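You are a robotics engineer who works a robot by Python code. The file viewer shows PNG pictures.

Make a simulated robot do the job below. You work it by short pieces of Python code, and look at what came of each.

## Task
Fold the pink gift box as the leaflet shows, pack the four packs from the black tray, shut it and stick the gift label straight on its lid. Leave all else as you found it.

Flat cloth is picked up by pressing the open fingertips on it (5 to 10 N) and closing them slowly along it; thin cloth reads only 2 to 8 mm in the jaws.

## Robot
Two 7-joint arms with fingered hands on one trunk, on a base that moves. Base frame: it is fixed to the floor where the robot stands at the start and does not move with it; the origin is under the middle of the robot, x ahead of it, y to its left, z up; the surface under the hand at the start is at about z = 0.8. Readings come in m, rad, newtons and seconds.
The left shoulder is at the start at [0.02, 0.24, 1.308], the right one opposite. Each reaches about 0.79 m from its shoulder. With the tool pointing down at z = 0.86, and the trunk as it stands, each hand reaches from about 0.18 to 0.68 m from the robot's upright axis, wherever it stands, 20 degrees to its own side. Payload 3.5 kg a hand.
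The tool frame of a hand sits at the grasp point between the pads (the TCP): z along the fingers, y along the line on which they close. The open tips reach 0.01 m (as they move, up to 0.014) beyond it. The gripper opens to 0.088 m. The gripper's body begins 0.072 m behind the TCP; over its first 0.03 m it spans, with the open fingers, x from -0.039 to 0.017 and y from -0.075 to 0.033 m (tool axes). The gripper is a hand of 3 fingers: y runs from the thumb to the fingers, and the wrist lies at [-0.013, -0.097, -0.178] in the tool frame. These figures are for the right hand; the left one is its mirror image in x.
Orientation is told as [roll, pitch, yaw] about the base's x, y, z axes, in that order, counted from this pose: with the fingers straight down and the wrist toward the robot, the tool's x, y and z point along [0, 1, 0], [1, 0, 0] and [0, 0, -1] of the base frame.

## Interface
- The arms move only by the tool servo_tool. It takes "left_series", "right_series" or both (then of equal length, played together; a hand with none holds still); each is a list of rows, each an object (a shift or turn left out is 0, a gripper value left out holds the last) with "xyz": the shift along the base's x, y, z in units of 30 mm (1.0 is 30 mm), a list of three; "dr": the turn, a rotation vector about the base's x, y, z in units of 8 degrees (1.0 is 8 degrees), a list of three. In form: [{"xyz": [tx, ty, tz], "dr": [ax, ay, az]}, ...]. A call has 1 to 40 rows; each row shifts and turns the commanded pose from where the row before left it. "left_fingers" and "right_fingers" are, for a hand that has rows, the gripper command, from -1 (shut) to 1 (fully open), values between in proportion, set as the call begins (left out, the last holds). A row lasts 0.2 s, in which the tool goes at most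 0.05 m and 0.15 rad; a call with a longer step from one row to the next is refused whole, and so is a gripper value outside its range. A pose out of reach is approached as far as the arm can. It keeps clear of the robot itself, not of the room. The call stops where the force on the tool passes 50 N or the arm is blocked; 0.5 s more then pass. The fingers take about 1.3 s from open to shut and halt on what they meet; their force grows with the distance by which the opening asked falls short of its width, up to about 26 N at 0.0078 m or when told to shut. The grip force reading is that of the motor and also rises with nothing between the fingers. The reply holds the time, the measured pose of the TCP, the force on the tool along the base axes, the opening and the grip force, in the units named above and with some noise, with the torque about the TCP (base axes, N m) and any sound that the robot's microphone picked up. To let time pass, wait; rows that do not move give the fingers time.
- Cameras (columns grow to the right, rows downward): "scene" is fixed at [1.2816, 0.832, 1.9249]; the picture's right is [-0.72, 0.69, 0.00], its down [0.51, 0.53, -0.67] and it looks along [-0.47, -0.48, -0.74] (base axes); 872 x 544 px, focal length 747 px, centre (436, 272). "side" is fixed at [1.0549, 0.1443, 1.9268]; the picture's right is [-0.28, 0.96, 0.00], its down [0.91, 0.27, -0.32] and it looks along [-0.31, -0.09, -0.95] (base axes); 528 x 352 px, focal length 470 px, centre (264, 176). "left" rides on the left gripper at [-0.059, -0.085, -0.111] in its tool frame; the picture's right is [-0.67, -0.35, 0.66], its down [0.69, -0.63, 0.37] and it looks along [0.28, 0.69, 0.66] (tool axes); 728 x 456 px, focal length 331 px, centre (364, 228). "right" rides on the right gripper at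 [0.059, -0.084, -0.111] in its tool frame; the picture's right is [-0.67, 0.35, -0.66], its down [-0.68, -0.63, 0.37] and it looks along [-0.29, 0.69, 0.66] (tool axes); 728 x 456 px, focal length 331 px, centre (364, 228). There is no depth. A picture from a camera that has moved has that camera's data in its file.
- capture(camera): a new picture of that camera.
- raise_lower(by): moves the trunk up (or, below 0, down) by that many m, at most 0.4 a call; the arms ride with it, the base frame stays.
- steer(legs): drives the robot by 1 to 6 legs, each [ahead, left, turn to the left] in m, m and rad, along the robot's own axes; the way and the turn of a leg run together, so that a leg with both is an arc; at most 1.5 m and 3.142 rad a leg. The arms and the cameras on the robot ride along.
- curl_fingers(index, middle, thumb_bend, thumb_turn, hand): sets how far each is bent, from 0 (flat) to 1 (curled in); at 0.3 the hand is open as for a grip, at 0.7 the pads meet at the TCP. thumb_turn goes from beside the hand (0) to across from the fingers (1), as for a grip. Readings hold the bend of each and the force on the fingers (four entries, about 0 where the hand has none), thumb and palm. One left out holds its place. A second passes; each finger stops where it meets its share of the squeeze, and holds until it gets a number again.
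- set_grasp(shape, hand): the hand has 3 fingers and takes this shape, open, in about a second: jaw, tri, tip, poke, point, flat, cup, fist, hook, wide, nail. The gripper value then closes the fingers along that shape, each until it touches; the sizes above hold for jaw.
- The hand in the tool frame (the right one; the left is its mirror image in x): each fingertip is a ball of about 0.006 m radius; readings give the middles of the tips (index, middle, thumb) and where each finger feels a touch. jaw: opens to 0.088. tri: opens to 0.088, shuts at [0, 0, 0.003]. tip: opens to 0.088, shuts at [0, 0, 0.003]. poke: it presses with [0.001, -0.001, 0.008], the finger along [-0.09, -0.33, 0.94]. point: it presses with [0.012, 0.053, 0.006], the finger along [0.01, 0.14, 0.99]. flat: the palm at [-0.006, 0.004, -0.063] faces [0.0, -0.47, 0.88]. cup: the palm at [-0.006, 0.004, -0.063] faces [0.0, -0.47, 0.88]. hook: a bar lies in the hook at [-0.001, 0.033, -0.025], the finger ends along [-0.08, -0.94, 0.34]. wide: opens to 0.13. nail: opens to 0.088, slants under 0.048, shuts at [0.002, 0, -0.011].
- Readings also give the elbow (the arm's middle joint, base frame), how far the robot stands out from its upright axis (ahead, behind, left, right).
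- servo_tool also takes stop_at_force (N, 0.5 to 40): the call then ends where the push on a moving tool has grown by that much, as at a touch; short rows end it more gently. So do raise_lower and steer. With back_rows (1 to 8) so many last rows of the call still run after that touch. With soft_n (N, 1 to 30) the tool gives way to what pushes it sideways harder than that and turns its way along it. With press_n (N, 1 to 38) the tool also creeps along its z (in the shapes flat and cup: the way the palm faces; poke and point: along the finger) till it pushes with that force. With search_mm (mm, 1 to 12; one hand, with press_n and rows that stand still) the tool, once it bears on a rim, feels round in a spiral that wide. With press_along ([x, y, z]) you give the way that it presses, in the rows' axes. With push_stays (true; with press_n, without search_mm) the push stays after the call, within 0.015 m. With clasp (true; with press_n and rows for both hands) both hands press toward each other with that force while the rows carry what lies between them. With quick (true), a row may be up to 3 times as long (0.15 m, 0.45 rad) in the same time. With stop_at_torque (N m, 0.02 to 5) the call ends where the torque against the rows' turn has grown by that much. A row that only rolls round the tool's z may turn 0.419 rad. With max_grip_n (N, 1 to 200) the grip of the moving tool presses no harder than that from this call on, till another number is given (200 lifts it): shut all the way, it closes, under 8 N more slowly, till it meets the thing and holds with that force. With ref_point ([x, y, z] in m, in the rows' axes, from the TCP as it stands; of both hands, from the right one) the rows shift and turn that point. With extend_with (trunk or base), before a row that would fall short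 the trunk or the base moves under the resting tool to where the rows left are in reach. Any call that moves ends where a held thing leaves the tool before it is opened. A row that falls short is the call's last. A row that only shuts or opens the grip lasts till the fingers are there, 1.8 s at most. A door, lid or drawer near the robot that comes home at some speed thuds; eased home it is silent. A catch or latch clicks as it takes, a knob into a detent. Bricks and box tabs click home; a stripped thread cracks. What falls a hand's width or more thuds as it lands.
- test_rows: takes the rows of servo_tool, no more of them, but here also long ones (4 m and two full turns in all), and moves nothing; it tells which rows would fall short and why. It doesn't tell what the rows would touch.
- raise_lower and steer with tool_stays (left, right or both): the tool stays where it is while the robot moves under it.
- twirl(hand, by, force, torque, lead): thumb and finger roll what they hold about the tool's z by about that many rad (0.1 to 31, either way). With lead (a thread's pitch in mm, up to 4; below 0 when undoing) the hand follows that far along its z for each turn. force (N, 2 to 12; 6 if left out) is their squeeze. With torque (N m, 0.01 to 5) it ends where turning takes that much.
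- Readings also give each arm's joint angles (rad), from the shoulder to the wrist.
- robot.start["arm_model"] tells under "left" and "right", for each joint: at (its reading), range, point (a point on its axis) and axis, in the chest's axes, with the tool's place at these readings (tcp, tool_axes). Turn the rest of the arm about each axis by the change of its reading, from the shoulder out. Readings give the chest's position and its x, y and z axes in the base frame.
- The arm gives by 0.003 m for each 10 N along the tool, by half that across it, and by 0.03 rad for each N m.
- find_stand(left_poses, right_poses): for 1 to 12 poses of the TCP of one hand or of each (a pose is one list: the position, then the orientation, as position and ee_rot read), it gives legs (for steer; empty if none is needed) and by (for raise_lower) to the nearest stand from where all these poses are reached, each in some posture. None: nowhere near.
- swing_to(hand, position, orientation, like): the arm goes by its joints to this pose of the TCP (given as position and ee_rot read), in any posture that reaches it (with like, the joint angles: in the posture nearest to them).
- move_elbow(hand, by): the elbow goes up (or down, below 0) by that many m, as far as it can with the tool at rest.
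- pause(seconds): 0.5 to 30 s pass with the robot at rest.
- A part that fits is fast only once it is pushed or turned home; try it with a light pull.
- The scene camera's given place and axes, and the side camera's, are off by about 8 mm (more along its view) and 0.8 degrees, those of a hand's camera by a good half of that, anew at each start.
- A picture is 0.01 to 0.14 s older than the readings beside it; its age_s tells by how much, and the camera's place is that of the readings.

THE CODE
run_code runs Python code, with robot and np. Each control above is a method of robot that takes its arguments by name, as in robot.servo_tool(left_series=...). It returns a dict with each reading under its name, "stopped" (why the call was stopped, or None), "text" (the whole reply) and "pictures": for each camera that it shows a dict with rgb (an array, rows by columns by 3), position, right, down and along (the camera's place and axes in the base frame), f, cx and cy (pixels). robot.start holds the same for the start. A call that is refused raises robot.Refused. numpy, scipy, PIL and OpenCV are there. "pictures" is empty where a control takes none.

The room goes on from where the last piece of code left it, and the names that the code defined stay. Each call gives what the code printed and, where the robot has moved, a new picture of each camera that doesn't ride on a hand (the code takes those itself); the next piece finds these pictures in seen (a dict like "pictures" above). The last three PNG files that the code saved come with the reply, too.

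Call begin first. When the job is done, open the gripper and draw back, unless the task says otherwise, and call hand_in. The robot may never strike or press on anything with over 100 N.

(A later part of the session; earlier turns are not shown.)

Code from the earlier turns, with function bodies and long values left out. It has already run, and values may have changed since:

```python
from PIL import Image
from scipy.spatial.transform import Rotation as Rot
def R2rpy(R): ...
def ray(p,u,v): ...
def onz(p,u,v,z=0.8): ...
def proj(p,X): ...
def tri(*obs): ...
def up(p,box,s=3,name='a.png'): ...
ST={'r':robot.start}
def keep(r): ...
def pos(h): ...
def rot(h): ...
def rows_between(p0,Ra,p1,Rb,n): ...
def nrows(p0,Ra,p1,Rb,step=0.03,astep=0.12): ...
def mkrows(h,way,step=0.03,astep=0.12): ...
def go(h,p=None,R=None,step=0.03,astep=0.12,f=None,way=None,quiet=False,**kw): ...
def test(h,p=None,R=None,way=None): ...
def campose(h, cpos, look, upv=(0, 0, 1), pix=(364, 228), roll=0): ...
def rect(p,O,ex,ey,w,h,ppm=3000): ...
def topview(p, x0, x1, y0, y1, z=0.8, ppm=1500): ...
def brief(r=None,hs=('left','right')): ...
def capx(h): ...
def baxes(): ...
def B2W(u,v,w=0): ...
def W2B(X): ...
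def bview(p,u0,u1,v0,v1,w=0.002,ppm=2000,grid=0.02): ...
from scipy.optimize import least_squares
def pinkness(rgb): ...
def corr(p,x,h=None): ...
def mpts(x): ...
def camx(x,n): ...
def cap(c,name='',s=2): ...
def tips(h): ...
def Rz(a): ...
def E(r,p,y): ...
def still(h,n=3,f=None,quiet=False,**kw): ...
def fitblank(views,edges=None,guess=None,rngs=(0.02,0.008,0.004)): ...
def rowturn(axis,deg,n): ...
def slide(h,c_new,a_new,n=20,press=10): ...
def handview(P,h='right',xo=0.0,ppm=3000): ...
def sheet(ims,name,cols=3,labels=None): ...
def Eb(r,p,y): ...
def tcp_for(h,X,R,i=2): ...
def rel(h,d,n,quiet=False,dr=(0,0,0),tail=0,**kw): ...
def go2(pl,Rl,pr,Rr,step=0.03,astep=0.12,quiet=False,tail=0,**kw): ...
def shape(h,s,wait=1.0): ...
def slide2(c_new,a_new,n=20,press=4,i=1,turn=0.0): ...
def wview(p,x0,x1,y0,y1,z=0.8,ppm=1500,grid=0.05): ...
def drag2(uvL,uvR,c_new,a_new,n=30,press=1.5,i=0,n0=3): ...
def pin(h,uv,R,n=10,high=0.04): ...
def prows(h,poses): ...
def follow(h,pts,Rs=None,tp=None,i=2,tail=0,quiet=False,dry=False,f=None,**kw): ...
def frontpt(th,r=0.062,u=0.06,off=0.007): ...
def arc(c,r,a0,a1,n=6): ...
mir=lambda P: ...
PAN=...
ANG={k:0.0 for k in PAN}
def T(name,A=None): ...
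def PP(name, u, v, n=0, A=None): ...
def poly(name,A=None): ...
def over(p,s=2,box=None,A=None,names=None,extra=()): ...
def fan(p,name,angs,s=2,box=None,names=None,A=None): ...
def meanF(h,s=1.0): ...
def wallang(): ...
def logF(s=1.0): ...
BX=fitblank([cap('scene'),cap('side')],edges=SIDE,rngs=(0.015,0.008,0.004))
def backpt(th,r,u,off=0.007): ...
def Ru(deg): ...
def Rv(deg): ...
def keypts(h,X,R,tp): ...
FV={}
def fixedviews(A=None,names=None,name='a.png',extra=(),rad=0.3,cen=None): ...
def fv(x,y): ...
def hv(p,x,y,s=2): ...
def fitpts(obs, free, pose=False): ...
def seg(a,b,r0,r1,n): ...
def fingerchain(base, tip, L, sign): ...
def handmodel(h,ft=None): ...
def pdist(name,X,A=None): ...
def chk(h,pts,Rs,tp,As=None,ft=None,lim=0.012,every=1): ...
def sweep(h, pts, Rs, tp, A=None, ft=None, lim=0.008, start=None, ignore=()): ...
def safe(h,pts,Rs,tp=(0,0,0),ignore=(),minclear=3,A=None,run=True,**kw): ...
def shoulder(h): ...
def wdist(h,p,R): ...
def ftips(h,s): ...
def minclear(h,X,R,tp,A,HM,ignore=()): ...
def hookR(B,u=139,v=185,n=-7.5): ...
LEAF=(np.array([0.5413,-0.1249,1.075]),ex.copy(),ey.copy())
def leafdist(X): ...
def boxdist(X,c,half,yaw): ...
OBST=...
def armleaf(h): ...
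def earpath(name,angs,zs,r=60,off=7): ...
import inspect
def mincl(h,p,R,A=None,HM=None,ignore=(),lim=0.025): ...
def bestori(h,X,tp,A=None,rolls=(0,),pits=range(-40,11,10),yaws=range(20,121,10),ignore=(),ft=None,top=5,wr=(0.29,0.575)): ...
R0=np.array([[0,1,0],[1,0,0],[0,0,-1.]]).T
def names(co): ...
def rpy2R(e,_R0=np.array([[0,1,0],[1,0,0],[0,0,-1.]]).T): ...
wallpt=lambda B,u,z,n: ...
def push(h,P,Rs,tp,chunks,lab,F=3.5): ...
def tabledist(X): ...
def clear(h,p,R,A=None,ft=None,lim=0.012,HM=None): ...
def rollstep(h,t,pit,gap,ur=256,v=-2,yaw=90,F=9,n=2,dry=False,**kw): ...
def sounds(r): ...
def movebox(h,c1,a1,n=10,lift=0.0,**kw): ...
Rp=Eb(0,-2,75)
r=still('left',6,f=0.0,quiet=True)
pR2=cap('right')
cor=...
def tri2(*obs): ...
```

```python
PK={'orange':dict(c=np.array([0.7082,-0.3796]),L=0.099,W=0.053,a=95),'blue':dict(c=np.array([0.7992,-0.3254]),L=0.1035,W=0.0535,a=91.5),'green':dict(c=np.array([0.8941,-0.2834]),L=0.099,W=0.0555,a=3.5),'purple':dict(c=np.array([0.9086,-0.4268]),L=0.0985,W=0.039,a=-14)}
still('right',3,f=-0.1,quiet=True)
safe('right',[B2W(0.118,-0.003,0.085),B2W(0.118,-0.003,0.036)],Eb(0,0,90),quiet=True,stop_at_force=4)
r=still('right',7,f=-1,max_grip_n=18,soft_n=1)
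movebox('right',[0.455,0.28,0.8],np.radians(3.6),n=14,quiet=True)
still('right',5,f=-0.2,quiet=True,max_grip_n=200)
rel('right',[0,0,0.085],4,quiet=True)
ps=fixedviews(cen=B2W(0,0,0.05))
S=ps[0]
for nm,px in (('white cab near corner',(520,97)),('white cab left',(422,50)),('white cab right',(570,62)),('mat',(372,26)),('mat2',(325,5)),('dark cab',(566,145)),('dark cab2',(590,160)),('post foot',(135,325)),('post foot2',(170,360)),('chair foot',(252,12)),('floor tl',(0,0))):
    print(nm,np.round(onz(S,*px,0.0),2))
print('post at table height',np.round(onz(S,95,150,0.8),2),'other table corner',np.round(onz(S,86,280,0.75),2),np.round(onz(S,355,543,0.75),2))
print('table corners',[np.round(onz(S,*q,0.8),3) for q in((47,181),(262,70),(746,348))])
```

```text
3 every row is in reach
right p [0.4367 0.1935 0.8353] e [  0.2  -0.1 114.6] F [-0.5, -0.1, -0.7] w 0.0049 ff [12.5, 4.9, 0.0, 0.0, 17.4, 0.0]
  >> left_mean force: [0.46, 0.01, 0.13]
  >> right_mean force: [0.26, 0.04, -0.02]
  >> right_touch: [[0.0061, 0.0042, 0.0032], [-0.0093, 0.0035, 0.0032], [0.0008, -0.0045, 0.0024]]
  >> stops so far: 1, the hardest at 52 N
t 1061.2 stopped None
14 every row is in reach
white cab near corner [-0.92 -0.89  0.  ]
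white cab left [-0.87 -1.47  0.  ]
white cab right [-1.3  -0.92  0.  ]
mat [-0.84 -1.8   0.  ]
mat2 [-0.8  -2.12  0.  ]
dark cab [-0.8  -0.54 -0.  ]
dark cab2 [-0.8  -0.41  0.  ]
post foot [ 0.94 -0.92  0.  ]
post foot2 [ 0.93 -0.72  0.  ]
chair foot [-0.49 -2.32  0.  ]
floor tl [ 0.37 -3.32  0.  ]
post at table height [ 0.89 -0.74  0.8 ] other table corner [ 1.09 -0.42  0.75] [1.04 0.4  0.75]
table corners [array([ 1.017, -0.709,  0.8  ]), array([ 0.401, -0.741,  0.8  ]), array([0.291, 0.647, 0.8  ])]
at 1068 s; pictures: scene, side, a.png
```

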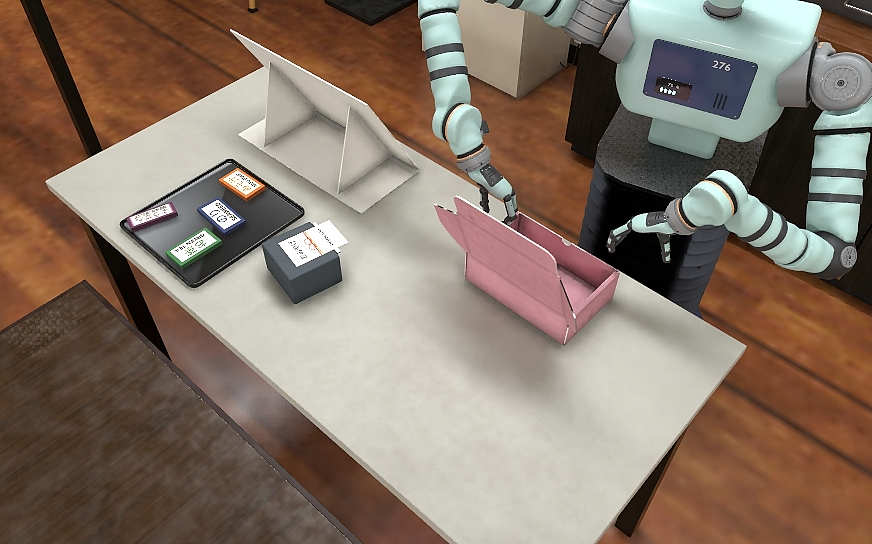

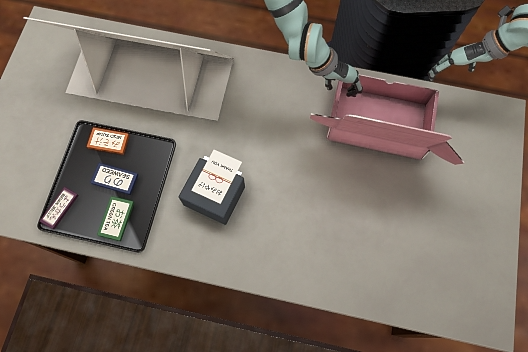

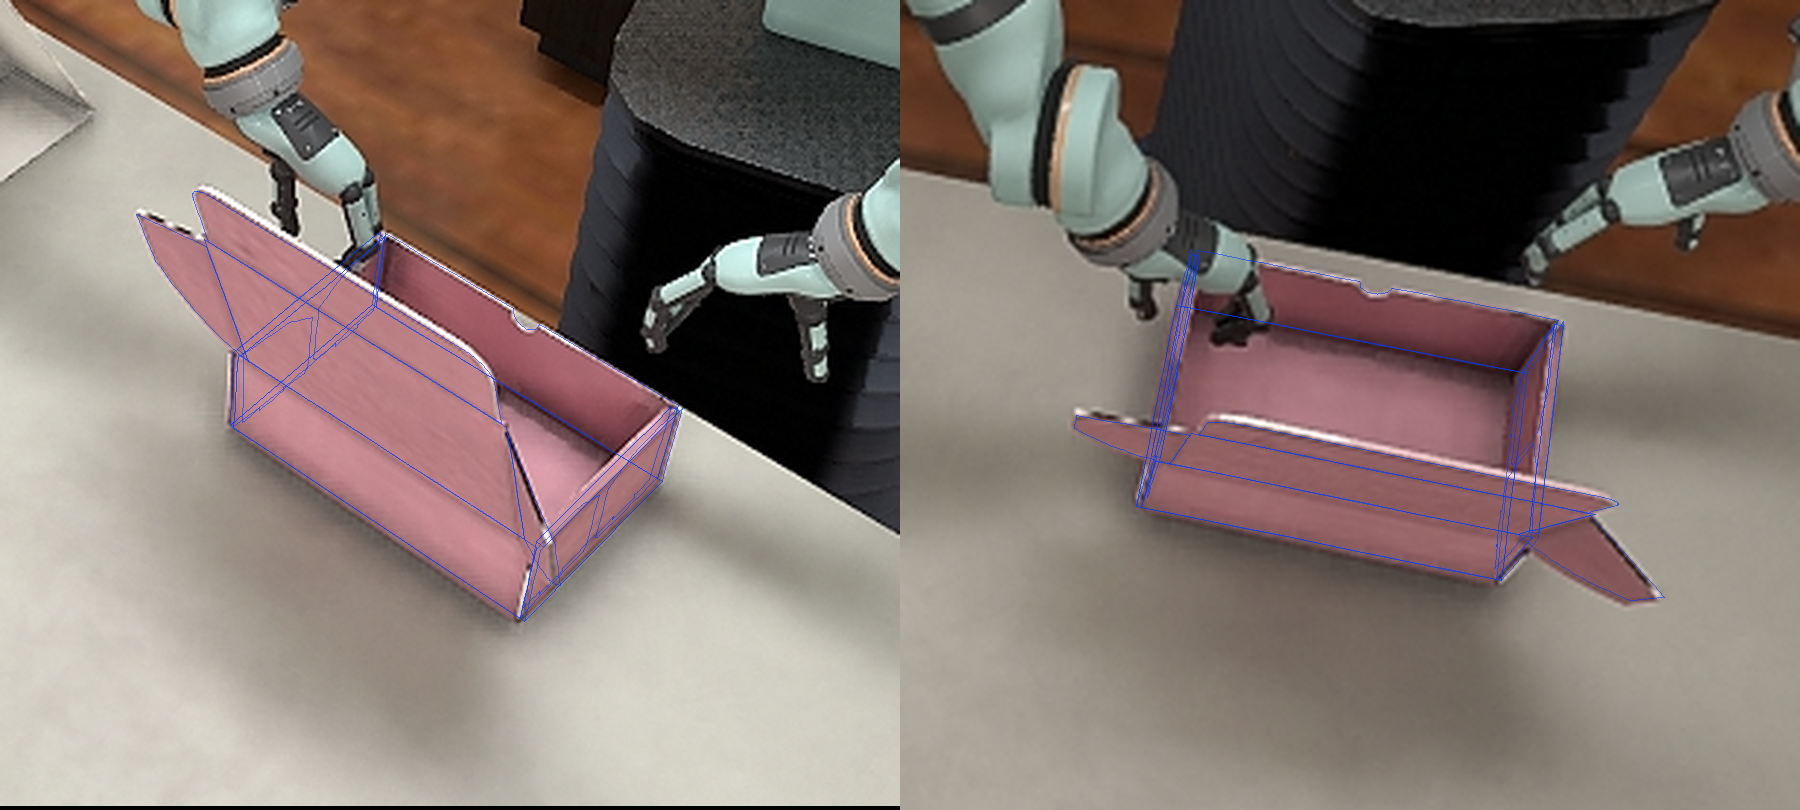

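```python
BX['c']=np.array([0.4555,0.2785,0.8])
print(ST['r']['robot x, y, heading'],ST['r']['stands out'],ST['r']['chest position'])
fixedviews(names=[],cen=np.array([0.1,0.3,0.9]),rad=0.3,name='b.png');FVb=dict(FV)
fixedviews(names=[],cen=np.array([0.52,-0.33,0.92]),rad=0.3,name='c.png');FVc=dict(FV)
```

```text
[0.0017, 0.2848, 0.335] [0.428, 0.265, 0.391, 0.554] [0.0085, 0.2882, 1.1761]
at 1068 s; pictures: b.png, c.png
```

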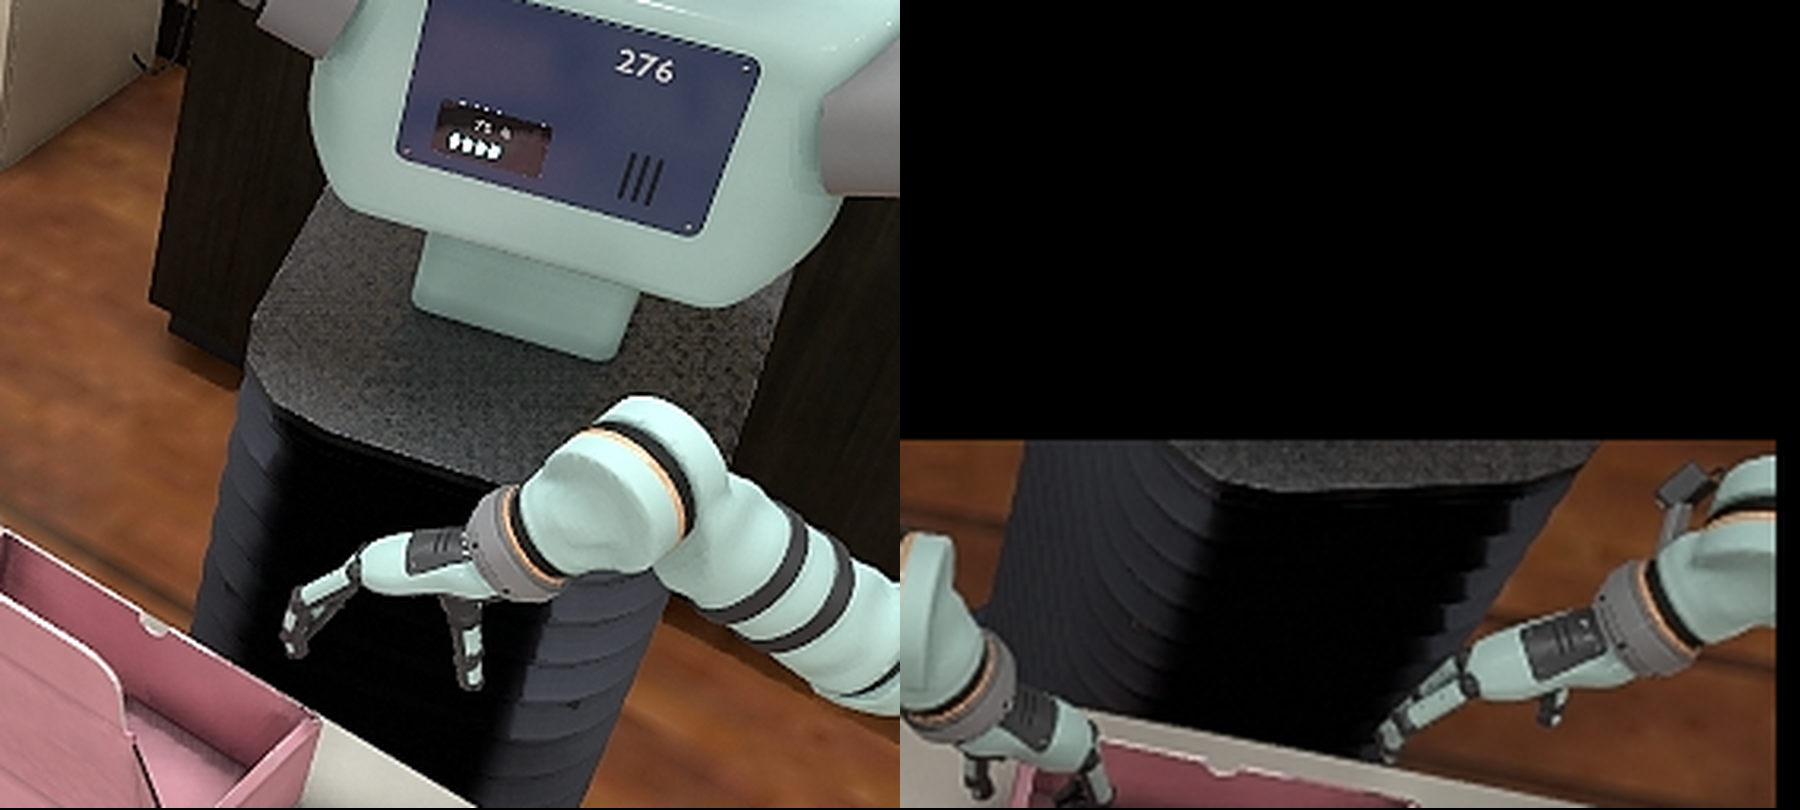

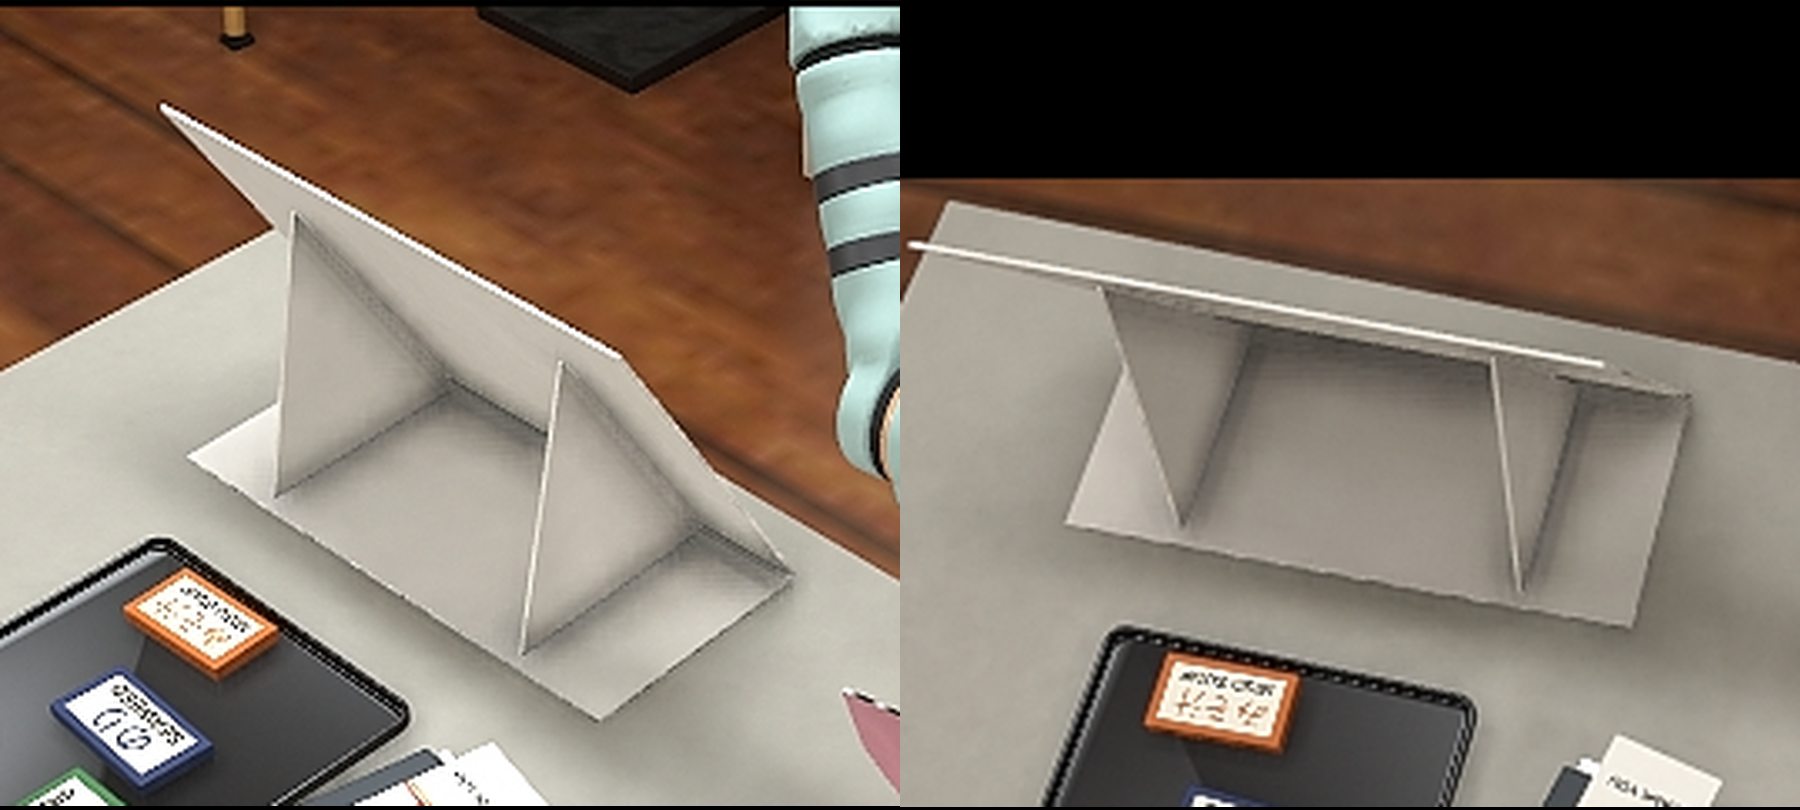

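```python
FV.update(FVc)
for nm,a,b in (('top R',(162,105),(910,245)),('top L',(621,357),(1603,365)),('gus R top',(295,213),(1100,288)),('gus R foot',(277,495),(1183,528)),('gus L top',(563,363),(1493,358)),('gus L foot',(524,655),(1522,593)),('plate far L',(600,720),(1631,627)),('plate near L',(793,576),(1690,397))):
    print(nm,np.round(tri2(fv(*a),fv(*b)),3))
FV.update(FVb)
X=tri2(fv(275,400),fv(1212,481));print('plate corner',X)
b=np.array(ST['r']['robot x, y, heading'])
for q in ((275,400),(248,365),(255,320),(330,190),(380,448),(480,482),(742,440),(795,270)):
    Y=onz(*fv(*q),X[2]);print(q,np.round(Rz(-np.degrees(b[2]))@(Y-[b[0],b[1],0]),3) if Rz(90)[0,0]<0.01 else np.round(Rz(-b[2])@(Y-[b[0],b[1],0]),3))
for q in ((1212,481),(1170,443),(1370,488),(1530,481),(1585,460),(1603,442)):
    Y=onz(*fv(*q),X[2]);print(q,np.round(Rot.from_rotvec([0,0,-b[2]]).apply(Y-[b[0],b[1],0]),3))
AM=robot.start['arm_model']
def fk(h,q,C=None):
    m=AM[h];P=np.array(m['point']);Ax=np.array(m['axis']);Rm=np.eye(3);t=np.zeros(3);pts=[];axs=[]
    for i in range(7):
        p=Rm@P[i]+t;a=Rm@Ax[i];pts.append(p);axs.append(a)
        Q=Rot.from_rotvec(a/np.linalg.norm(a)*(q[i]-m['at'][i])).as_matrix();t=Q@(t-p)+p;Rm=Q@Rm
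    tc=Rm@np.array(m['tcp'])+t;Rt=Rm@np.array(m['tool_axes']).T
    cp,CA=C or (np.array(ST['r']['chest position']),np.array(ST['r']['chest axes']).T)
    return CA@tc+cp,CA@Rt,np.array(pts)@CA.T+cp,np.array(axs)@CA.T
for h in('left','right'):
    tc,Rt,P,_=fk(h,ST['r'][h+'_joint angles']);print(h,tc,pos(h),np.round(Rt-rot(h),2).max(),np.round(P,3),ST['r'][h+'_elbow'])
```

```text
top R [ 0.566 -0.552  1.064]
top L [ 0.53  -0.133  1.062]
gus R top [ 0.528 -0.473  1.003]
gus R foot [ 0.589 -0.464  0.805]
gus L top [ 0.508 -0.219  1.004]
gus L foot [ 0.569 -0.212  0.803]
plate far L [ 0.572 -0.129  0.802]
plate near L [ 0.382 -0.145  0.803]
plate corner [0.1962 0.2223 0.913 ]
(275, 400) [ 0.16  -0.124  0.913]
(248, 365) [ 0.133 -0.151  0.913]
(255, 320) [ 0.085 -0.162  0.913]
(330, 190) [-0.083 -0.159  0.913]
(380, 448) [ 0.176 -0.049  0.913]
(480, 482) [0.179 0.017 0.913]
(742, 440) [0.064 0.16  0.913]
(795, 270) [-0.136  0.16   0.913]
(1212, 481) [ 0.165 -0.124  0.913]
(1170, 443) [ 0.134 -0.147  0.913]
(1370, 488) [ 0.176 -0.023  0.913]
(1530, 481) [0.176 0.082 0.913]
(1585, 460) [0.161 0.12  0.913]
(1603, 442) [0.148 0.135 0.913]
left [0.3359 0.4131 0.9166] [0.336  0.4135 0.9148] 0.0 [[-0.011  0.464  1.173]
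 [-0.021  0.531  1.176]
 [ 0.014  0.575  1.105]
 [ 0.122  0.667  0.947]
 [ 0.197  0.619  0.983]
 [ 0.307  0.505  1.095]
 [ 0.321  0.475  1.051]] [0.1192, 0.6684, 0.9453]
right [0.4593 0.1606 0.9215] [0.4601 0.1616 0.9186] 0.0 [[ 0.101  0.137  1.173]
 [ 0.139  0.088  1.198]
 [ 0.198  0.03   1.235]
 [ 0.356 -0.096  1.304]
 [ 0.413 -0.052  1.24 ]
 [ 0.478  0.065  1.099]
 [ 0.476  0.098  1.055]] [0.354, -0.0943, 1.3068]
at 1068 s; pictures: none, as the robot has not moved
```

```python
def tridist(X,A,B,C):
    # distance of points to a triangle (sampled)
    G=np.array([A+(B-A)*s+(C-A)*t for s in np.linspace(0,1,14) for t in np.linspace(0,1,14) if s+t<=1.001])
    return np.min(np.linalg.norm(np.atleast_2d(X)[:,None]-G[None],axis=2),1)-0.003
GR=[np.array(x) for x in([0.532,-0.473,1.008],[0.594,-0.464,0.8],[0.41,-0.48,0.8])];GL=[np.array(x) for x in([0.512,-0.219,1.008],[0.574,-0.212,0.8],[0.39,-0.228,0.8])]
OBST['gusset']=lambda X:np.minimum(tridist(X,*GR),tridist(X,*GL))
def obsd(X): return np.min([f(X) for f in OBST.values()],axis=0)
def armclear(h,q=None,C=None,box=True):
    _,_,P,_=fk(h,ST['r'][h+'_joint angles'] if q is None else q,C)
    X=np.concatenate([np.linspace(P[i],P[i+1],7) for i in (1,2,3,4,5)])
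    d={k:float(f(X).min()-0.052) for k,f in OBST.items()};d['table']=float(tabledist(X).min()-0.052)
    if box: d['box']=float(min(pdist(n,X).min() for n in PAN)-0.052)
    k=min(d,key=d.get);return round(d[k],3),k
print(armclear('left'),armclear('right'))
def shoulder_at(bx,by,hd,dz,s=1):
    t=-dz/0.13;loc=np.array([0.02+0.029*t,0.24*s,1.308+dz-0.005*t]);return Rot.from_rotvec([0,0,hd]).apply(loc)+[bx,by,0]
def elbow(S,W,sw):
    d=np.linalg.norm(W-S);e=(W-S)/d;a=(0.302**2-0.288**2+d*d)/(2*d)
    if a>0.302: return None
    r=np.sqrt(0.302**2-a*a);up=np.array([0,0,1.])-e*e[2];up/=np.linalg.norm(up);lf=np.cross(up,e)
    return S+a*e+r*(np.cos(np.radians(sw))*lf+np.sin(np.radians(sw))*up)
def grasp(k,flip=0,tilt=0,pit=0):
    p=PK[k];yaw=p['a']-90+180*flip;R=E(0,0,yaw)
    R=R@Rot.from_rotvec([0,np.radians(tilt),0]).as_matrix()@Rot.from_rotvec([np.radians(pit),0,0]).as_matrix()
    return np.array([*p['c'],0.817]),R
WR=np.array([0.013,-0.097,-0.178])
for k,fl,tl,pt in (('purple',0,0,0),('purple',0,-15,0),('purple',0,15,0),('green',0,15,0),('green',0,-15,0),('blue',0,0,0),('orange',0,0,0),('orange',0,0,8),('orange',0,0,-8),('orange',0,15,0),('orange',-1,0,0)):
    X,R=grasp(k,fl,tl,pt);W=X+R@WR;print(k,fl,tl,pt,'W',np.round(W,3),mincl('left',X,R,ignore=('table',),lim=0.2))
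```

```text
(0.146, 'box') (0.073, 'box')
purple 0 0 0 W [ 0.945 -0.336  0.995] (173.0, 'cam-disp')
purple 0 -15 0 W [ 0.989 -0.347  0.986] (193.0, 'cam-disp')
purple 0 15 0 W [ 0.9   -0.325  0.992] (157.0, 'cam-disp')
green 0 15 0 W [ 0.855 -0.189  0.992] (44.0, 'cam-disp')
green 0 -15 0 W [ 0.947 -0.183  0.986] (68.0, 'cam-disp')
blue 0 0 0 W [ 0.702 -0.315  0.995] (118.0, 'wrist-leaflet')
orange 0 0 0 W [ 0.61  -0.375  0.995] (34.0, 'wrist-leaflet')
orange 0 0 8 W [ 0.636 -0.373  1.007] (49.0, 'wrist-leaflet')
orange 0 0 -8 W [ 0.587 -0.377  0.98 ] (22.0, 'wrist-leaflet')
orange 0 15 0 W [ 0.614 -0.421  0.992] (35.0, 'wrist-leaflet')
orange -1 0 0 W [ 0.806 -0.384  0.995] (89.0, 'middle-gusset')
at 1068 s; pictures: none, as the robot has not moved
```

```python
G={'purple':grasp('purple',0,18,0),'green':grasp('green',0,10,0),'blue':grasp('blue',0,0,0),'orange':grasp('orange',0,0,6),'orangeF':grasp('orange',-1,0,0)}
for dz in (-0.04,-0.09):
  for by in (0.0,-0.1,-0.2):
    S_=shoulder_at(0.135,by,-np.pi/2,dz);line=f'dz {dz} y {by}: '
    for k,(X,R) in G.items():
        W=X+R@WR;cl=[]
        for sw in (-30,0,45,90):
            e=elbow(S_,W,sw)
            cl.append(None if e is None else int(1000*(obsd(np.concatenate([np.linspace(S_,e,10),np.linspace(e,W,10)])).min()-0.052)))
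        line+=f'{k} {np.linalg.norm(W-S_):.3f} {cl} | '
    print(line)
r=robot.find_stand(left_poses=[list(X)+list(Rot.from_matrix(R@R0.T).as_euler('xyz')) for X,R in (G['purple'],G['green'])]);print(r['text'])
```

```text
dz -0.04 y 0.0: purple 0.654 [None, None, None, None] | green 0.587 [36, 48, 59, 59] | blue 0.512 [18, 54, 73, 51] | orange 0.502 [-13, 21, 14, -10] | orangeF 0.621 [None, None, None, None] | 
dz -0.04 y -0.1: purple 0.616 [None, None, None, None] | green 0.568 [8, 40, 71, 71] | blue 0.464 [-7, 41, 82, 66] | orange 0.440 [-26, 26, 21, 1] | orangeF 0.570 [0, 33, 70, 76] | 
dz -0.04 y -0.2: purple 0.592 [None, None, None, None] | green 0.566 [-5, 30, 71, 71] | blue 0.434 [-31, 20, 79, 75] | orange 0.393 [-40, 15, 23, 10] | orangeF 0.532 [-20, 33, 96, 109] | 
dz -0.09 y 0.0: purple 0.629 [None, None, None, None] | green 0.562 [33, 53, 70, 69] | blue 0.480 [21, 41, 78, 52] | orange 0.469 [-11, 21, 18, -10] | orangeF 0.594 [None, None, None, None] | 
dz -0.09 y -0.1: purple 0.591 [None, None, None, None] | green 0.544 [-14, 19, 62, 71] | blue 0.431 [-11, 17, 83, 66] | orange 0.404 [-32, 13, 23, 1] | orangeF 0.542 [-27, 11, 61, 80] | 
dz -0.09 y -0.2: purple 0.568 [-20, 8, 44, 57] | green 0.544 [-43, 0, 59, 71] | blue 0.401 [-36, -3, 78, 74] | orange 0.356 [-45, 2, 24, 9] | orangeF 0.505 [-46, 9, 75, 99] | 
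legs: [[0.0, -0.675, 0.0], [0.0, 0.0, -1.047]]
by: -0.1
at 1068 s; pictures: scene, side
```

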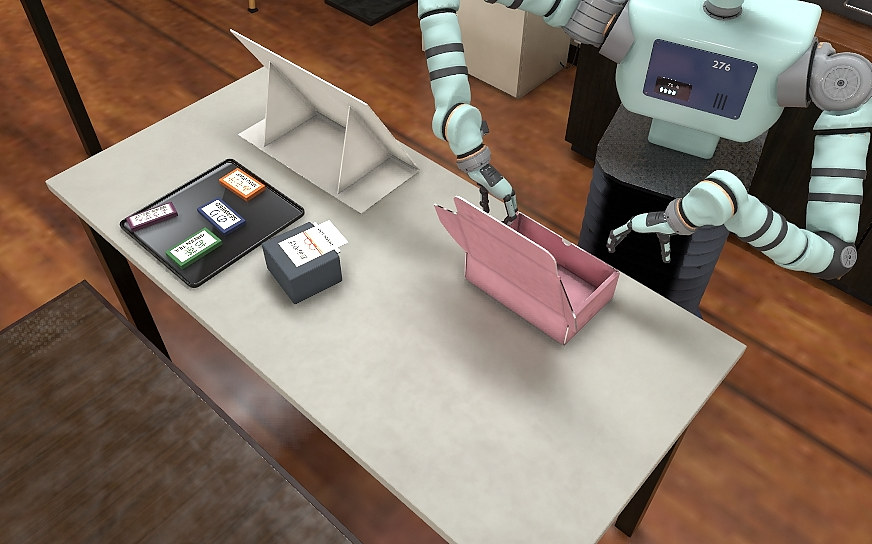

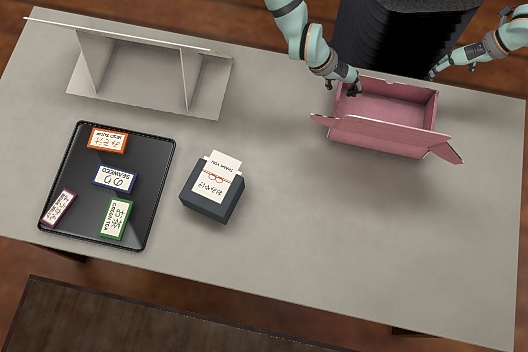

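```python
def chest_at(bx,by,hd,dz):
    t=-dz/0.13;Q=Rot.from_rotvec([0,0,hd]).as_matrix();return Q@np.array([-0.024+0.03*t,0,1.306+dz])+[bx,by,0],Q@Rot.from_rotvec([0,np.radians(1+5.5*t),0]).as_matrix()
def ik(h,X,R,q0,C=None,el=None,wq=0.002):
    lo,hi=np.array(AM[h]['range']).T
    def res(q):
        tc,Rt,P,_=fk(h,q,C);r=[(tc-X)*10,Rot.from_matrix(Rt@R.T).as_rotvec()*2,wq*(q-q0)]
        if el is not None: r.append((P[3]-el)*0.05)
        return np.concatenate(r)
    s=least_squares(res,np.clip(q0,lo+0.06,hi-0.06),bounds=(lo+0.05,hi-0.05));tc,Rt,P,_=fk(h,s.x,C)
    return s.x,np.linalg.norm(tc-X)+0.2*np.linalg.norm(Rot.from_matrix(Rt@R.T).as_rotvec()),P[3]
HD=np.radians(-86.4);C1=chest_at(0.153,-0.22,HD,-0.07);S_=C1[0]+C1[1]@[0.044,0.24,0.002];print(S_)
rng=np.random.default_rng(0);lo,hi=np.array(AM['left']['range']).T
for k,(X,R) in G.items():
    W=X+R@WR;e=elbow(S_,W,70);sols=[]
    for i in range(14):
        q,err,el=ik('left',X,R,rng.uniform(lo,hi),C1,e)
        if err<0.002 and not any(np.abs(q-s[0]).max()<0.5 for s in sols): sols.append((q,el))
    print(k,round(np.linalg.norm(W-S_),3))
    for q,el in sols: print('   ',np.round(q,2),np.round(el,2),armclear('left',q,C1,box=False))
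```

```text
[ 0.3948 -0.241   1.235 ]
purple 0.559
    [ 0.64  1.46 -2.18  0.84  0.9   0.94  0.26] [ 0.69 -0.3   1.19] (0.086, 'leaflet')
    [ 0.78  0.9   2.52  0.83 -0.1  -1.66 -1.95] [ 0.63 -0.38  1.11] (0.006, 'leaflet')
    [-0.16  1.35 -0.46  0.83 -0.46  0.71  0.95] [ 0.68 -0.21  1.15] (0.06, 'leaflet')
    [0.78 0.9  2.52 0.83 2.04 1.66 0.19] [ 0.63 -0.38  1.11] (0.006, 'leaflet')
    [ 0.26  1.5  -1.44  0.85 -2.28 -0.77 -2.26] [ 0.69 -0.26  1.19] (0.083, 'leaflet')
    [-0.21  1.29 -0.27  0.82  2.81 -0.74 -1.71] [ 0.68 -0.2   1.14] (0.051, 'leaflet')
    [ 0.13  1.49 -1.18  0.84  0.28  0.73  0.58] [ 0.69 -0.24  1.18] (0.08, 'leaflet')
green 0.535
    [2.92 2.32 1.98 0.8  0.61 0.88 0.49] [ 0.67 -0.2   1.21] (0.061, 'disp')
    [-0.73  1.19  0.11  1.04  2.81 -0.67 -1.55] [ 0.66 -0.1   1.17] (0.061, 'disp')
    [0.57 0.88 2.52 1.05 2.08 1.95 0.23] [ 0.64 -0.33  1.08] (-0.013, 'leaflet')
    [ 0.57  0.88  2.52  1.05  0.21 -1.95 -1.64] [ 0.64 -0.33  1.08] (-0.013, 'leaflet')
    [-0.67  1.44 -0.39  1.04  0.18  0.65  0.77] [ 0.68 -0.14  1.21] (0.061, 'disp')
blue 0.397
    [ 1.14  0.45  2.52  1.84 -0.1  -1.   -0.89] [ 0.51 -0.5   1.11] (-0.054, 'leaflet')
    [ 0.    1.78 -1.2   1.86  0.62 -0.91  2.95] [ 0.7  -0.23  1.27] (0.094, 'leaflet')
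    [-0.45  1.71 -0.66  1.84  0.68 -0.96  2.82] [ 0.69 -0.2   1.26] (0.095, 'leaflet')
    [1.14 0.45 2.52 1.84 2.52 1.   1.72] [ 0.51 -0.5   1.11] (-0.054, 'leaflet')
orange 0.355
    [ 0.07  1.7  -1.05  2.04  0.92 -1.2   2.95] [ 0.7  -0.24  1.25] (0.032, 'leaflet')
    [1.3  0.19 2.52 2.02 2.43 0.93 1.99] [ 0.42 -0.53  1.13] (-0.045, 'leaflet')
    [ 1.3   0.19  2.52  2.02 -0.22 -0.93 -0.66] [ 0.42 -0.53  1.13] (-0.045, 'leaflet')
orangeF 0.497
    [ 1.13  0.7   2.52  1.32  0.87  2.07 -1.04] [ 0.57 -0.47  1.14] (-0.003, 'leaflet')
    [ 0.42  1.64 -1.48  1.34 -0.61  1.18  0.23] [ 0.7  -0.27  1.23] (0.099, 'table')
    [-0.17  1.51 -0.59  1.31  2.81 -1.33 -1.97] [ 0.69 -0.21  1.2 ] (0.089, 'leaflet')
    [ 0.95  1.59 -2.21  1.33 -2.81 -1.15 -2.5 ] [ 0.69 -0.31  1.25] (0.099, 'table')
at 1068 s; pictures: none, as the robot has not moved
```

```python
def drive(x,y,hd=None,quiet=False,**kw):
    b=np.array(ST['r']['robot x, y, heading']);d=Rot.from_rotvec([0,0,-b[2]]).apply([x-b[0],y-b[1],0]);legs=[]
    if np.hypot(d[0],d[1])>0.002: legs.append([float(d[0]),float(d[1]),0.0])
    if hd is not None:
        da=(hd-b[2]+np.pi)%(2*np.pi)-np.pi
        if abs(da)>0.004: legs.append([0.0,0.0,float(da)])
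    if not legs: return ST['r']
    r=keep(robot.steer(legs=legs,**kw))
    if not quiet: print('base',r['robot x, y, heading'],'stopped',r['stopped'],'stands out',r['stands out'],sounds(r))
    return r
r=keep(robot.raise_lower(by=0.06));print(r['trunk travel left (down, up)'],pos('left'),pos('right'))
drive(-0.12,0.33)
b=np.array(ST['r']['robot x, y, heading'])
def body(x,y,z): 
    b=np.array(ST['r']['robot x, y, heading']);return Rot.from_rotvec([0,0,b[2]]).apply([x,y,z])+[b[0],b[1],0]
safe('right',[body(0.40,-0.17,1.0)],[E(0,-10,np.degrees(b[2])+50)],quiet=True)
r=keep(robot.move_elbow(hand='right',by=-0.3));print(r['right_elbow'],r['right_joint angles'],r['stands out'])
```

```text
[-0.312, 0.142] [0.3365 0.4147 0.9742] [0.4607 0.1614 0.9791]
base [-0.1196, 0.3367, 0.331] stopped None stands out [0.427, 0.262, 0.449, 0.553] []
4 every row is in reach
[0.2103, -0.09, 1.2222] [0.892, 1.381, -1.08, 2.265, 1.225, -0.681, 0.576] [0.448, 0.262, 0.449, 0.574]
at 1075 s; pictures: scene, side
```

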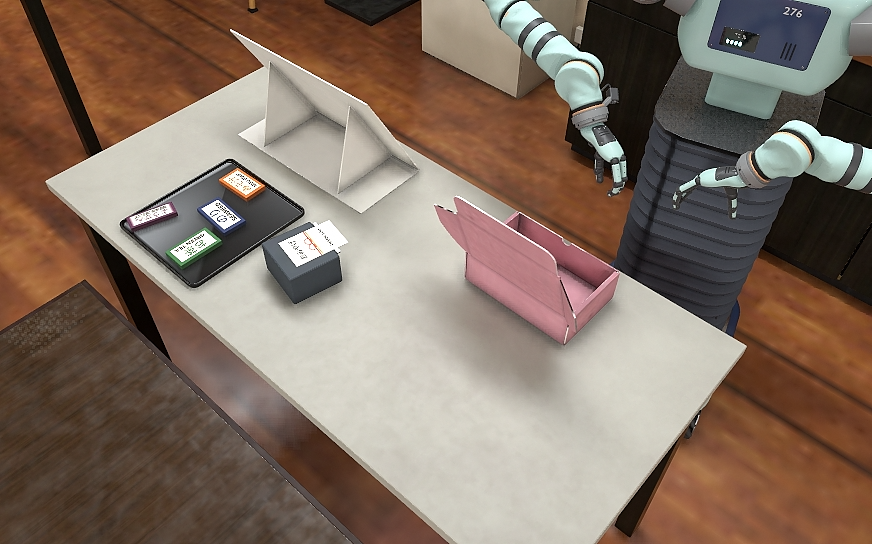

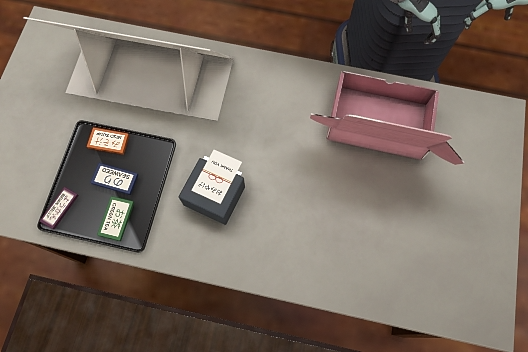

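```python
safe('right',[body(0.40,-0.22,0.95)],[E(0,-20,np.degrees(b[2])+15)],quiet=True)
for i in range(2):
    r=keep(robot.move_elbow(hand='right',by=-0.3));print(r['right_elbow'],r['right_joint angles'],r['stands out'])
drive(-0.09,0.36,HD)
print(pos('left'),ST['r']['left_joint angles'],ST['r']['left_elbow'])
Cn=(np.array(ST['r']['chest position']),np.array(ST['r']['chest axes']).T)
Xc=body(0.14,0.62,1.17);Rc=E(0,0,-86.4)
q,err,el=ik('left',Xc,Rc,np.array([0.1,1.6,-1.2,1.3,0.3,0.9,0.6]),Cn);print(Xc,np.round(q,2),err,el)
for k,(X,R) in {**G,'blueF':grasp('blue',-1)}.items():
    if k in('orange','blue'):continue
    qq=q.copy()
    for z in (1.17,1.05,0.93,0.817):
        Xz=X.copy();Xz[2]=z
        qq,err,el=ik('left',Xz,R,qq,C1);print(k,z,np.round(qq,2),round(err,4),np.round(el,2),armclear('left',qq,C1,box=False))
```

```text
5 every row is in reach
[-0.0253, 0.0929, 0.9352] [-0.08, 0.049, 0.063, 2.354, 0.768, -1.492, 0.187] [0.448, 0.262, 0.45, 0.324]
[-0.0257, 0.092, 0.9314] [-0.079, 0.051, 0.061, 2.356, 0.768, -1.497, 0.194] [0.448, 0.262, 0.45, 0.325]
base [-0.0918, 0.3586, -1.489] stopped None stands out [0.448, 0.264, 0.449, 0.325] []
[-0.0519  0.0018  0.9748] [0.993, 0.754, -1.042, 2.066, 1.587, -1.25, 0.271] [0.315, 0.1093, 1.1263]
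[0.5376 0.2697 1.17  ] [ 0.17  2.52 -1.57  1.54  0.21  1.42  0.88] 0.06090837747893718 [0.3476 0.3768 1.4626]
purple 1.17 [ 0.11  2.34 -1.2   1.22  0.14  1.12  0.89] 0.0 [ 0.63 -0.23  1.42] (0.169, 'leaflet')
purple 1.05 [ 0.15  2.14 -1.25  1.3   0.29  0.86  0.76] 0.0 [ 0.66 -0.23  1.37] (0.164, 'leaflet')
purple 0.93 [ 0.13  1.85 -1.25  1.18  0.4   0.73  0.61] 0.0 [ 0.69 -0.24  1.29] (0.138, 'leaflet')
purple 0.817 [ 0.17  1.49 -1.27  0.84  0.34  0.74  0.54] 0.0 [ 0.69 -0.25  1.19] (0.081, 'leaflet')
green 1.17 [ 0.23  2.48 -1.69  1.37  0.33  1.25  0.8 ] 0.0 [ 0.6  -0.2   1.45] (0.169, 'leaflet')
green 1.05 [ 0.31  2.27 -1.79  1.45  0.55  1.02  0.62] 0.0 [ 0.64 -0.2   1.4 ] (0.169, 'leaflet')
green 0.93 [ 0.28  1.97 -1.87  1.35  0.85  0.97  0.36] 0.0 [ 0.68 -0.22  1.32] (0.147, 'disp')
green 0.817 [ 0.18  1.62 -1.84  1.07  1.01  0.99  0.26] 0.0 [ 0.7  -0.23  1.22] (0.061, 'disp')
orangeF 1.17 [ 0.2   2.5  -1.04  1.6  -0.65  1.91  0.05] 0.0 [ 0.59 -0.23  1.46] (0.169, 'leaflet')
orangeF 1.05 [ 0.15  2.27 -1.07  1.67 -0.58  1.52  0.19] 0.0 [ 0.64 -0.23  1.41] (0.168, 'leaflet')
orangeF 0.93 [ 0.13  1.95 -1.08  1.58 -0.64  1.29  0.29] 0.0 [ 0.68 -0.24  1.32] (0.15, 'leaflet')
orangeF 0.817 [ 0.17  1.62 -1.14  1.33 -0.76  1.21  0.3 ] 0.0 [ 0.7  -0.25  1.22] (0.099, 'table')
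blueF 1.17 [ 0.05  2.31 -1.12  1.15 -0.92  2.3  -0.45] 0.0 [ 0.63 -0.24  1.42] (0.169, 'leaflet')
blueF 1.05 [ 0.05  2.12 -1.13  1.24 -0.76  1.89 -0.22] 0.0 [ 0.67 -0.24  1.37] (0.163, 'leaflet')
blueF 0.93 [ 0.08  1.83 -1.13  1.13 -0.8   1.68 -0.11] 0.0 [ 0.69 -0.24  1.29] (0.135, 'leaflet')
blueF 0.817 [ 0.17  1.47 -1.19  0.79 -0.91  1.67 -0.15] 0.0 [ 0.69 -0.25  1.18] (0.076, 'leaflet')
at 1083 s; pictures: scene, side
```

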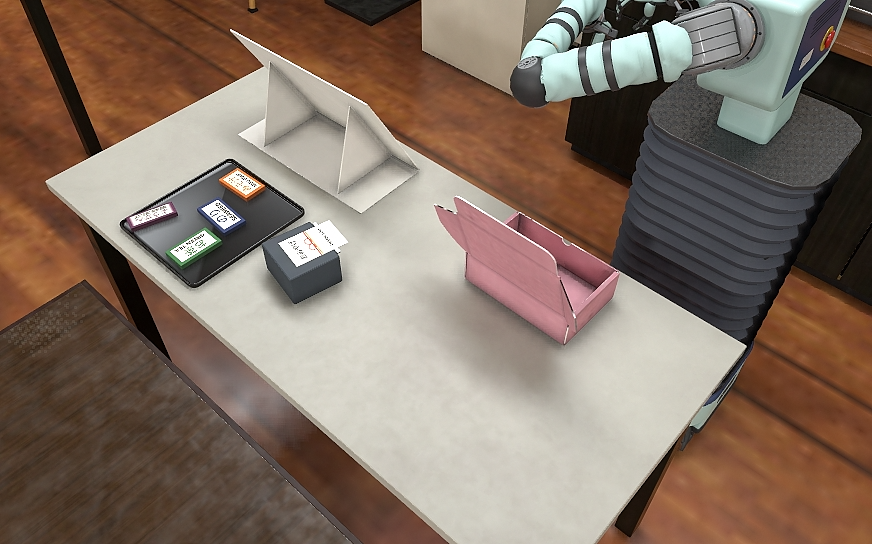

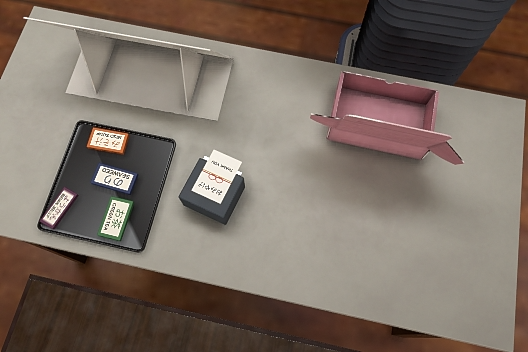

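```python
way=[body(0.40,0.22,1.08),body(0.38,0.45,1.14),body(0.22,0.66,1.14)];Rw=[E(0,0,-140),E(0,0,-110),E(0,0,-86.4)]
print(np.round(way,3))
for X,R in zip(way,Rw):
    safe('left',[X],[R],quiet=True,minclear=15);print(ST['r']['left_joint angles'],ST['r']['left_elbow'],armclear('left'))
r=keep(robot.move_elbow(hand='left',by=0.2));print(r['left_joint angles'],r['left_elbow'],armclear('left'))
```

```text
[[ 0.16  -0.022  1.08 ]
 [ 0.388  0.017  1.14 ]
 [ 0.584  0.193  1.14 ]]
6 every row is in reach
[0.876, 1.487, -0.724, 2.206, 1.943, -1.11, 0.267] [0.4376, 0.2438, 1.2499] (0.186, 'box')
6 every row is in reach
[0.667, 2.182, -0.824, 1.955, 2.587, -0.785, -0.34] [0.4058, 0.3817, 1.3921] (0.242, 'box')
6 every row is in reach
[1.393, 2.468, -1.703, 1.611, 2.716, -1.094, -0.548] [0.3827, 0.4886, 1.3583] (0.142, 'box')
[1.232, 2.461, -1.649, 1.613, 2.836, -1.033, -0.653] [0.3782, 0.4788, 1.3779] (0.142, 'box')
at 1091 s; pictures: scene, side
```

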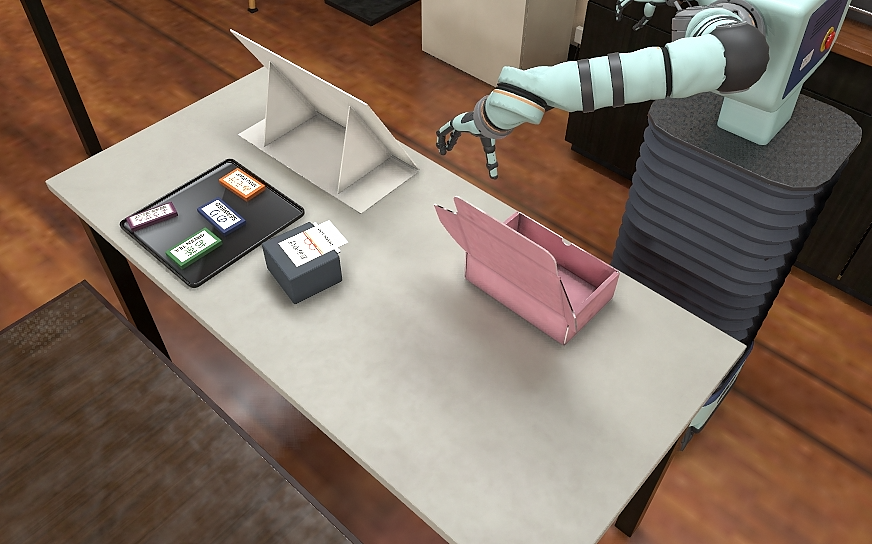

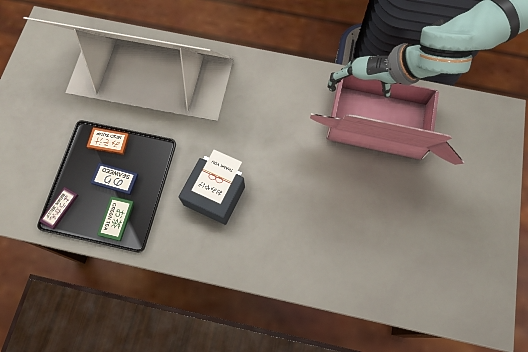

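```python
drive(-0.33,0.36)
Cn=(np.array(ST['r']['chest position']),np.array(ST['r']['chest axes']).T)
Xc=body(0.17,0.69,1.14);Rc=E(0,0,-86.4)
q,err,el=ik('left',Xc,Rc,np.array([0.3,2.3,-1.4,1.4,0.3,1.1,0.8]),Cn);print(Xc,np.round(q,2),err,el)
def eul(R): return [float(a) for a in Rot.from_matrix(R@R0.T).as_euler('xyz')]
try:
    r=keep(robot.swing_to(hand='left',position=[float(a) for a in Xc],orientation=eul(Rc),like=[float(a) for a in q]));brief(r,('left',));print(r['left_joint angles'],r['left_elbow'])
except robot.Refused as e: print('refused',e)
```

```text
base [-0.3294, 0.355, -1.482] stopped None stands out [0.447, 0.265, 0.731, 0.324] []
[0.373  0.2469 1.14  ] [ 0.15  2.45 -1.46  1.46  0.25  1.19  1.03] 1.128976899569748e-07 [0.1249 0.3755 1.4471]
left p [0.3737 0.2463 1.1414] e [ -0.1  -0.2 -86.5] F [0.5, -1.0, 0.3] w 0.0823 ff [0.0, 0.0, 0.0, 0.0, 0.1, 0.1]
  >> stops so far: 1, the hardest at 52 N
t 1096.5 stopped None
[0.138, 2.454, -1.461, 1.47, 0.274, 1.194, 1.004] [0.1242, 0.3747, 1.4495]
at 1096 s; pictures: scene, side
```

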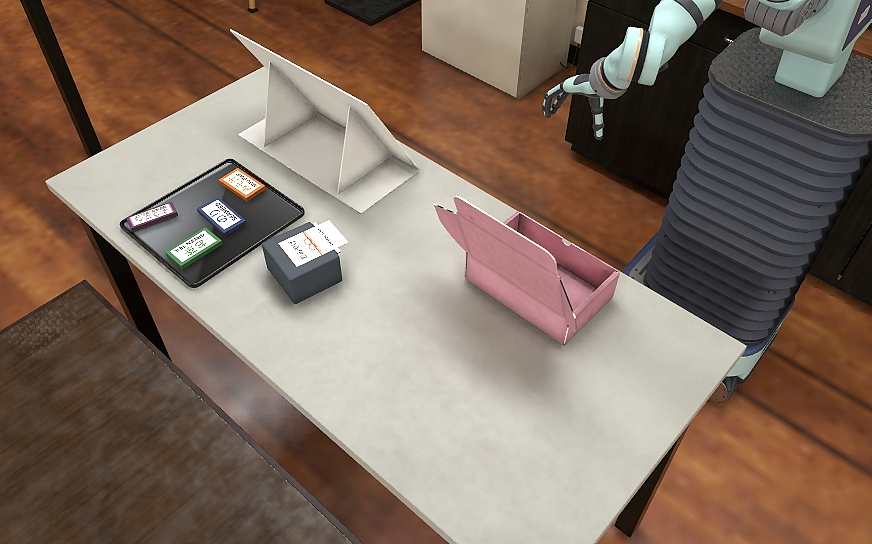

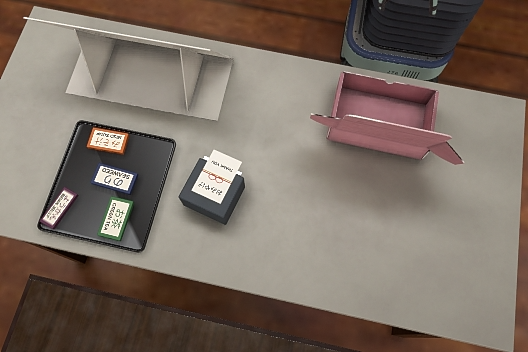

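```python
drive(0.07,-0.22,HD)
print(pos('left'),armclear('left'),armclear('right'))
r=drive(0.148,-0.22,HD)
print(pos('left'),armclear('left'),armclear('right'))
pL=cap('left','b.png')
```

```text
base [0.0695, -0.204, -1.497] stopped None stands out [0.447, 0.247, 0.762, 0.324] []
[ 0.7719 -0.3281  1.1412] (0.23, 'leaflet') (0.488, 'table')
base [0.1487, -0.2235, -1.509] stopped None stands out [0.447, 0.242, 0.761, 0.325] []
[ 0.8441 -0.3552  1.1405] (0.176, 'leaflet') (0.418, 'table')
at 1103 s; pictures: scene, side, b.png
```

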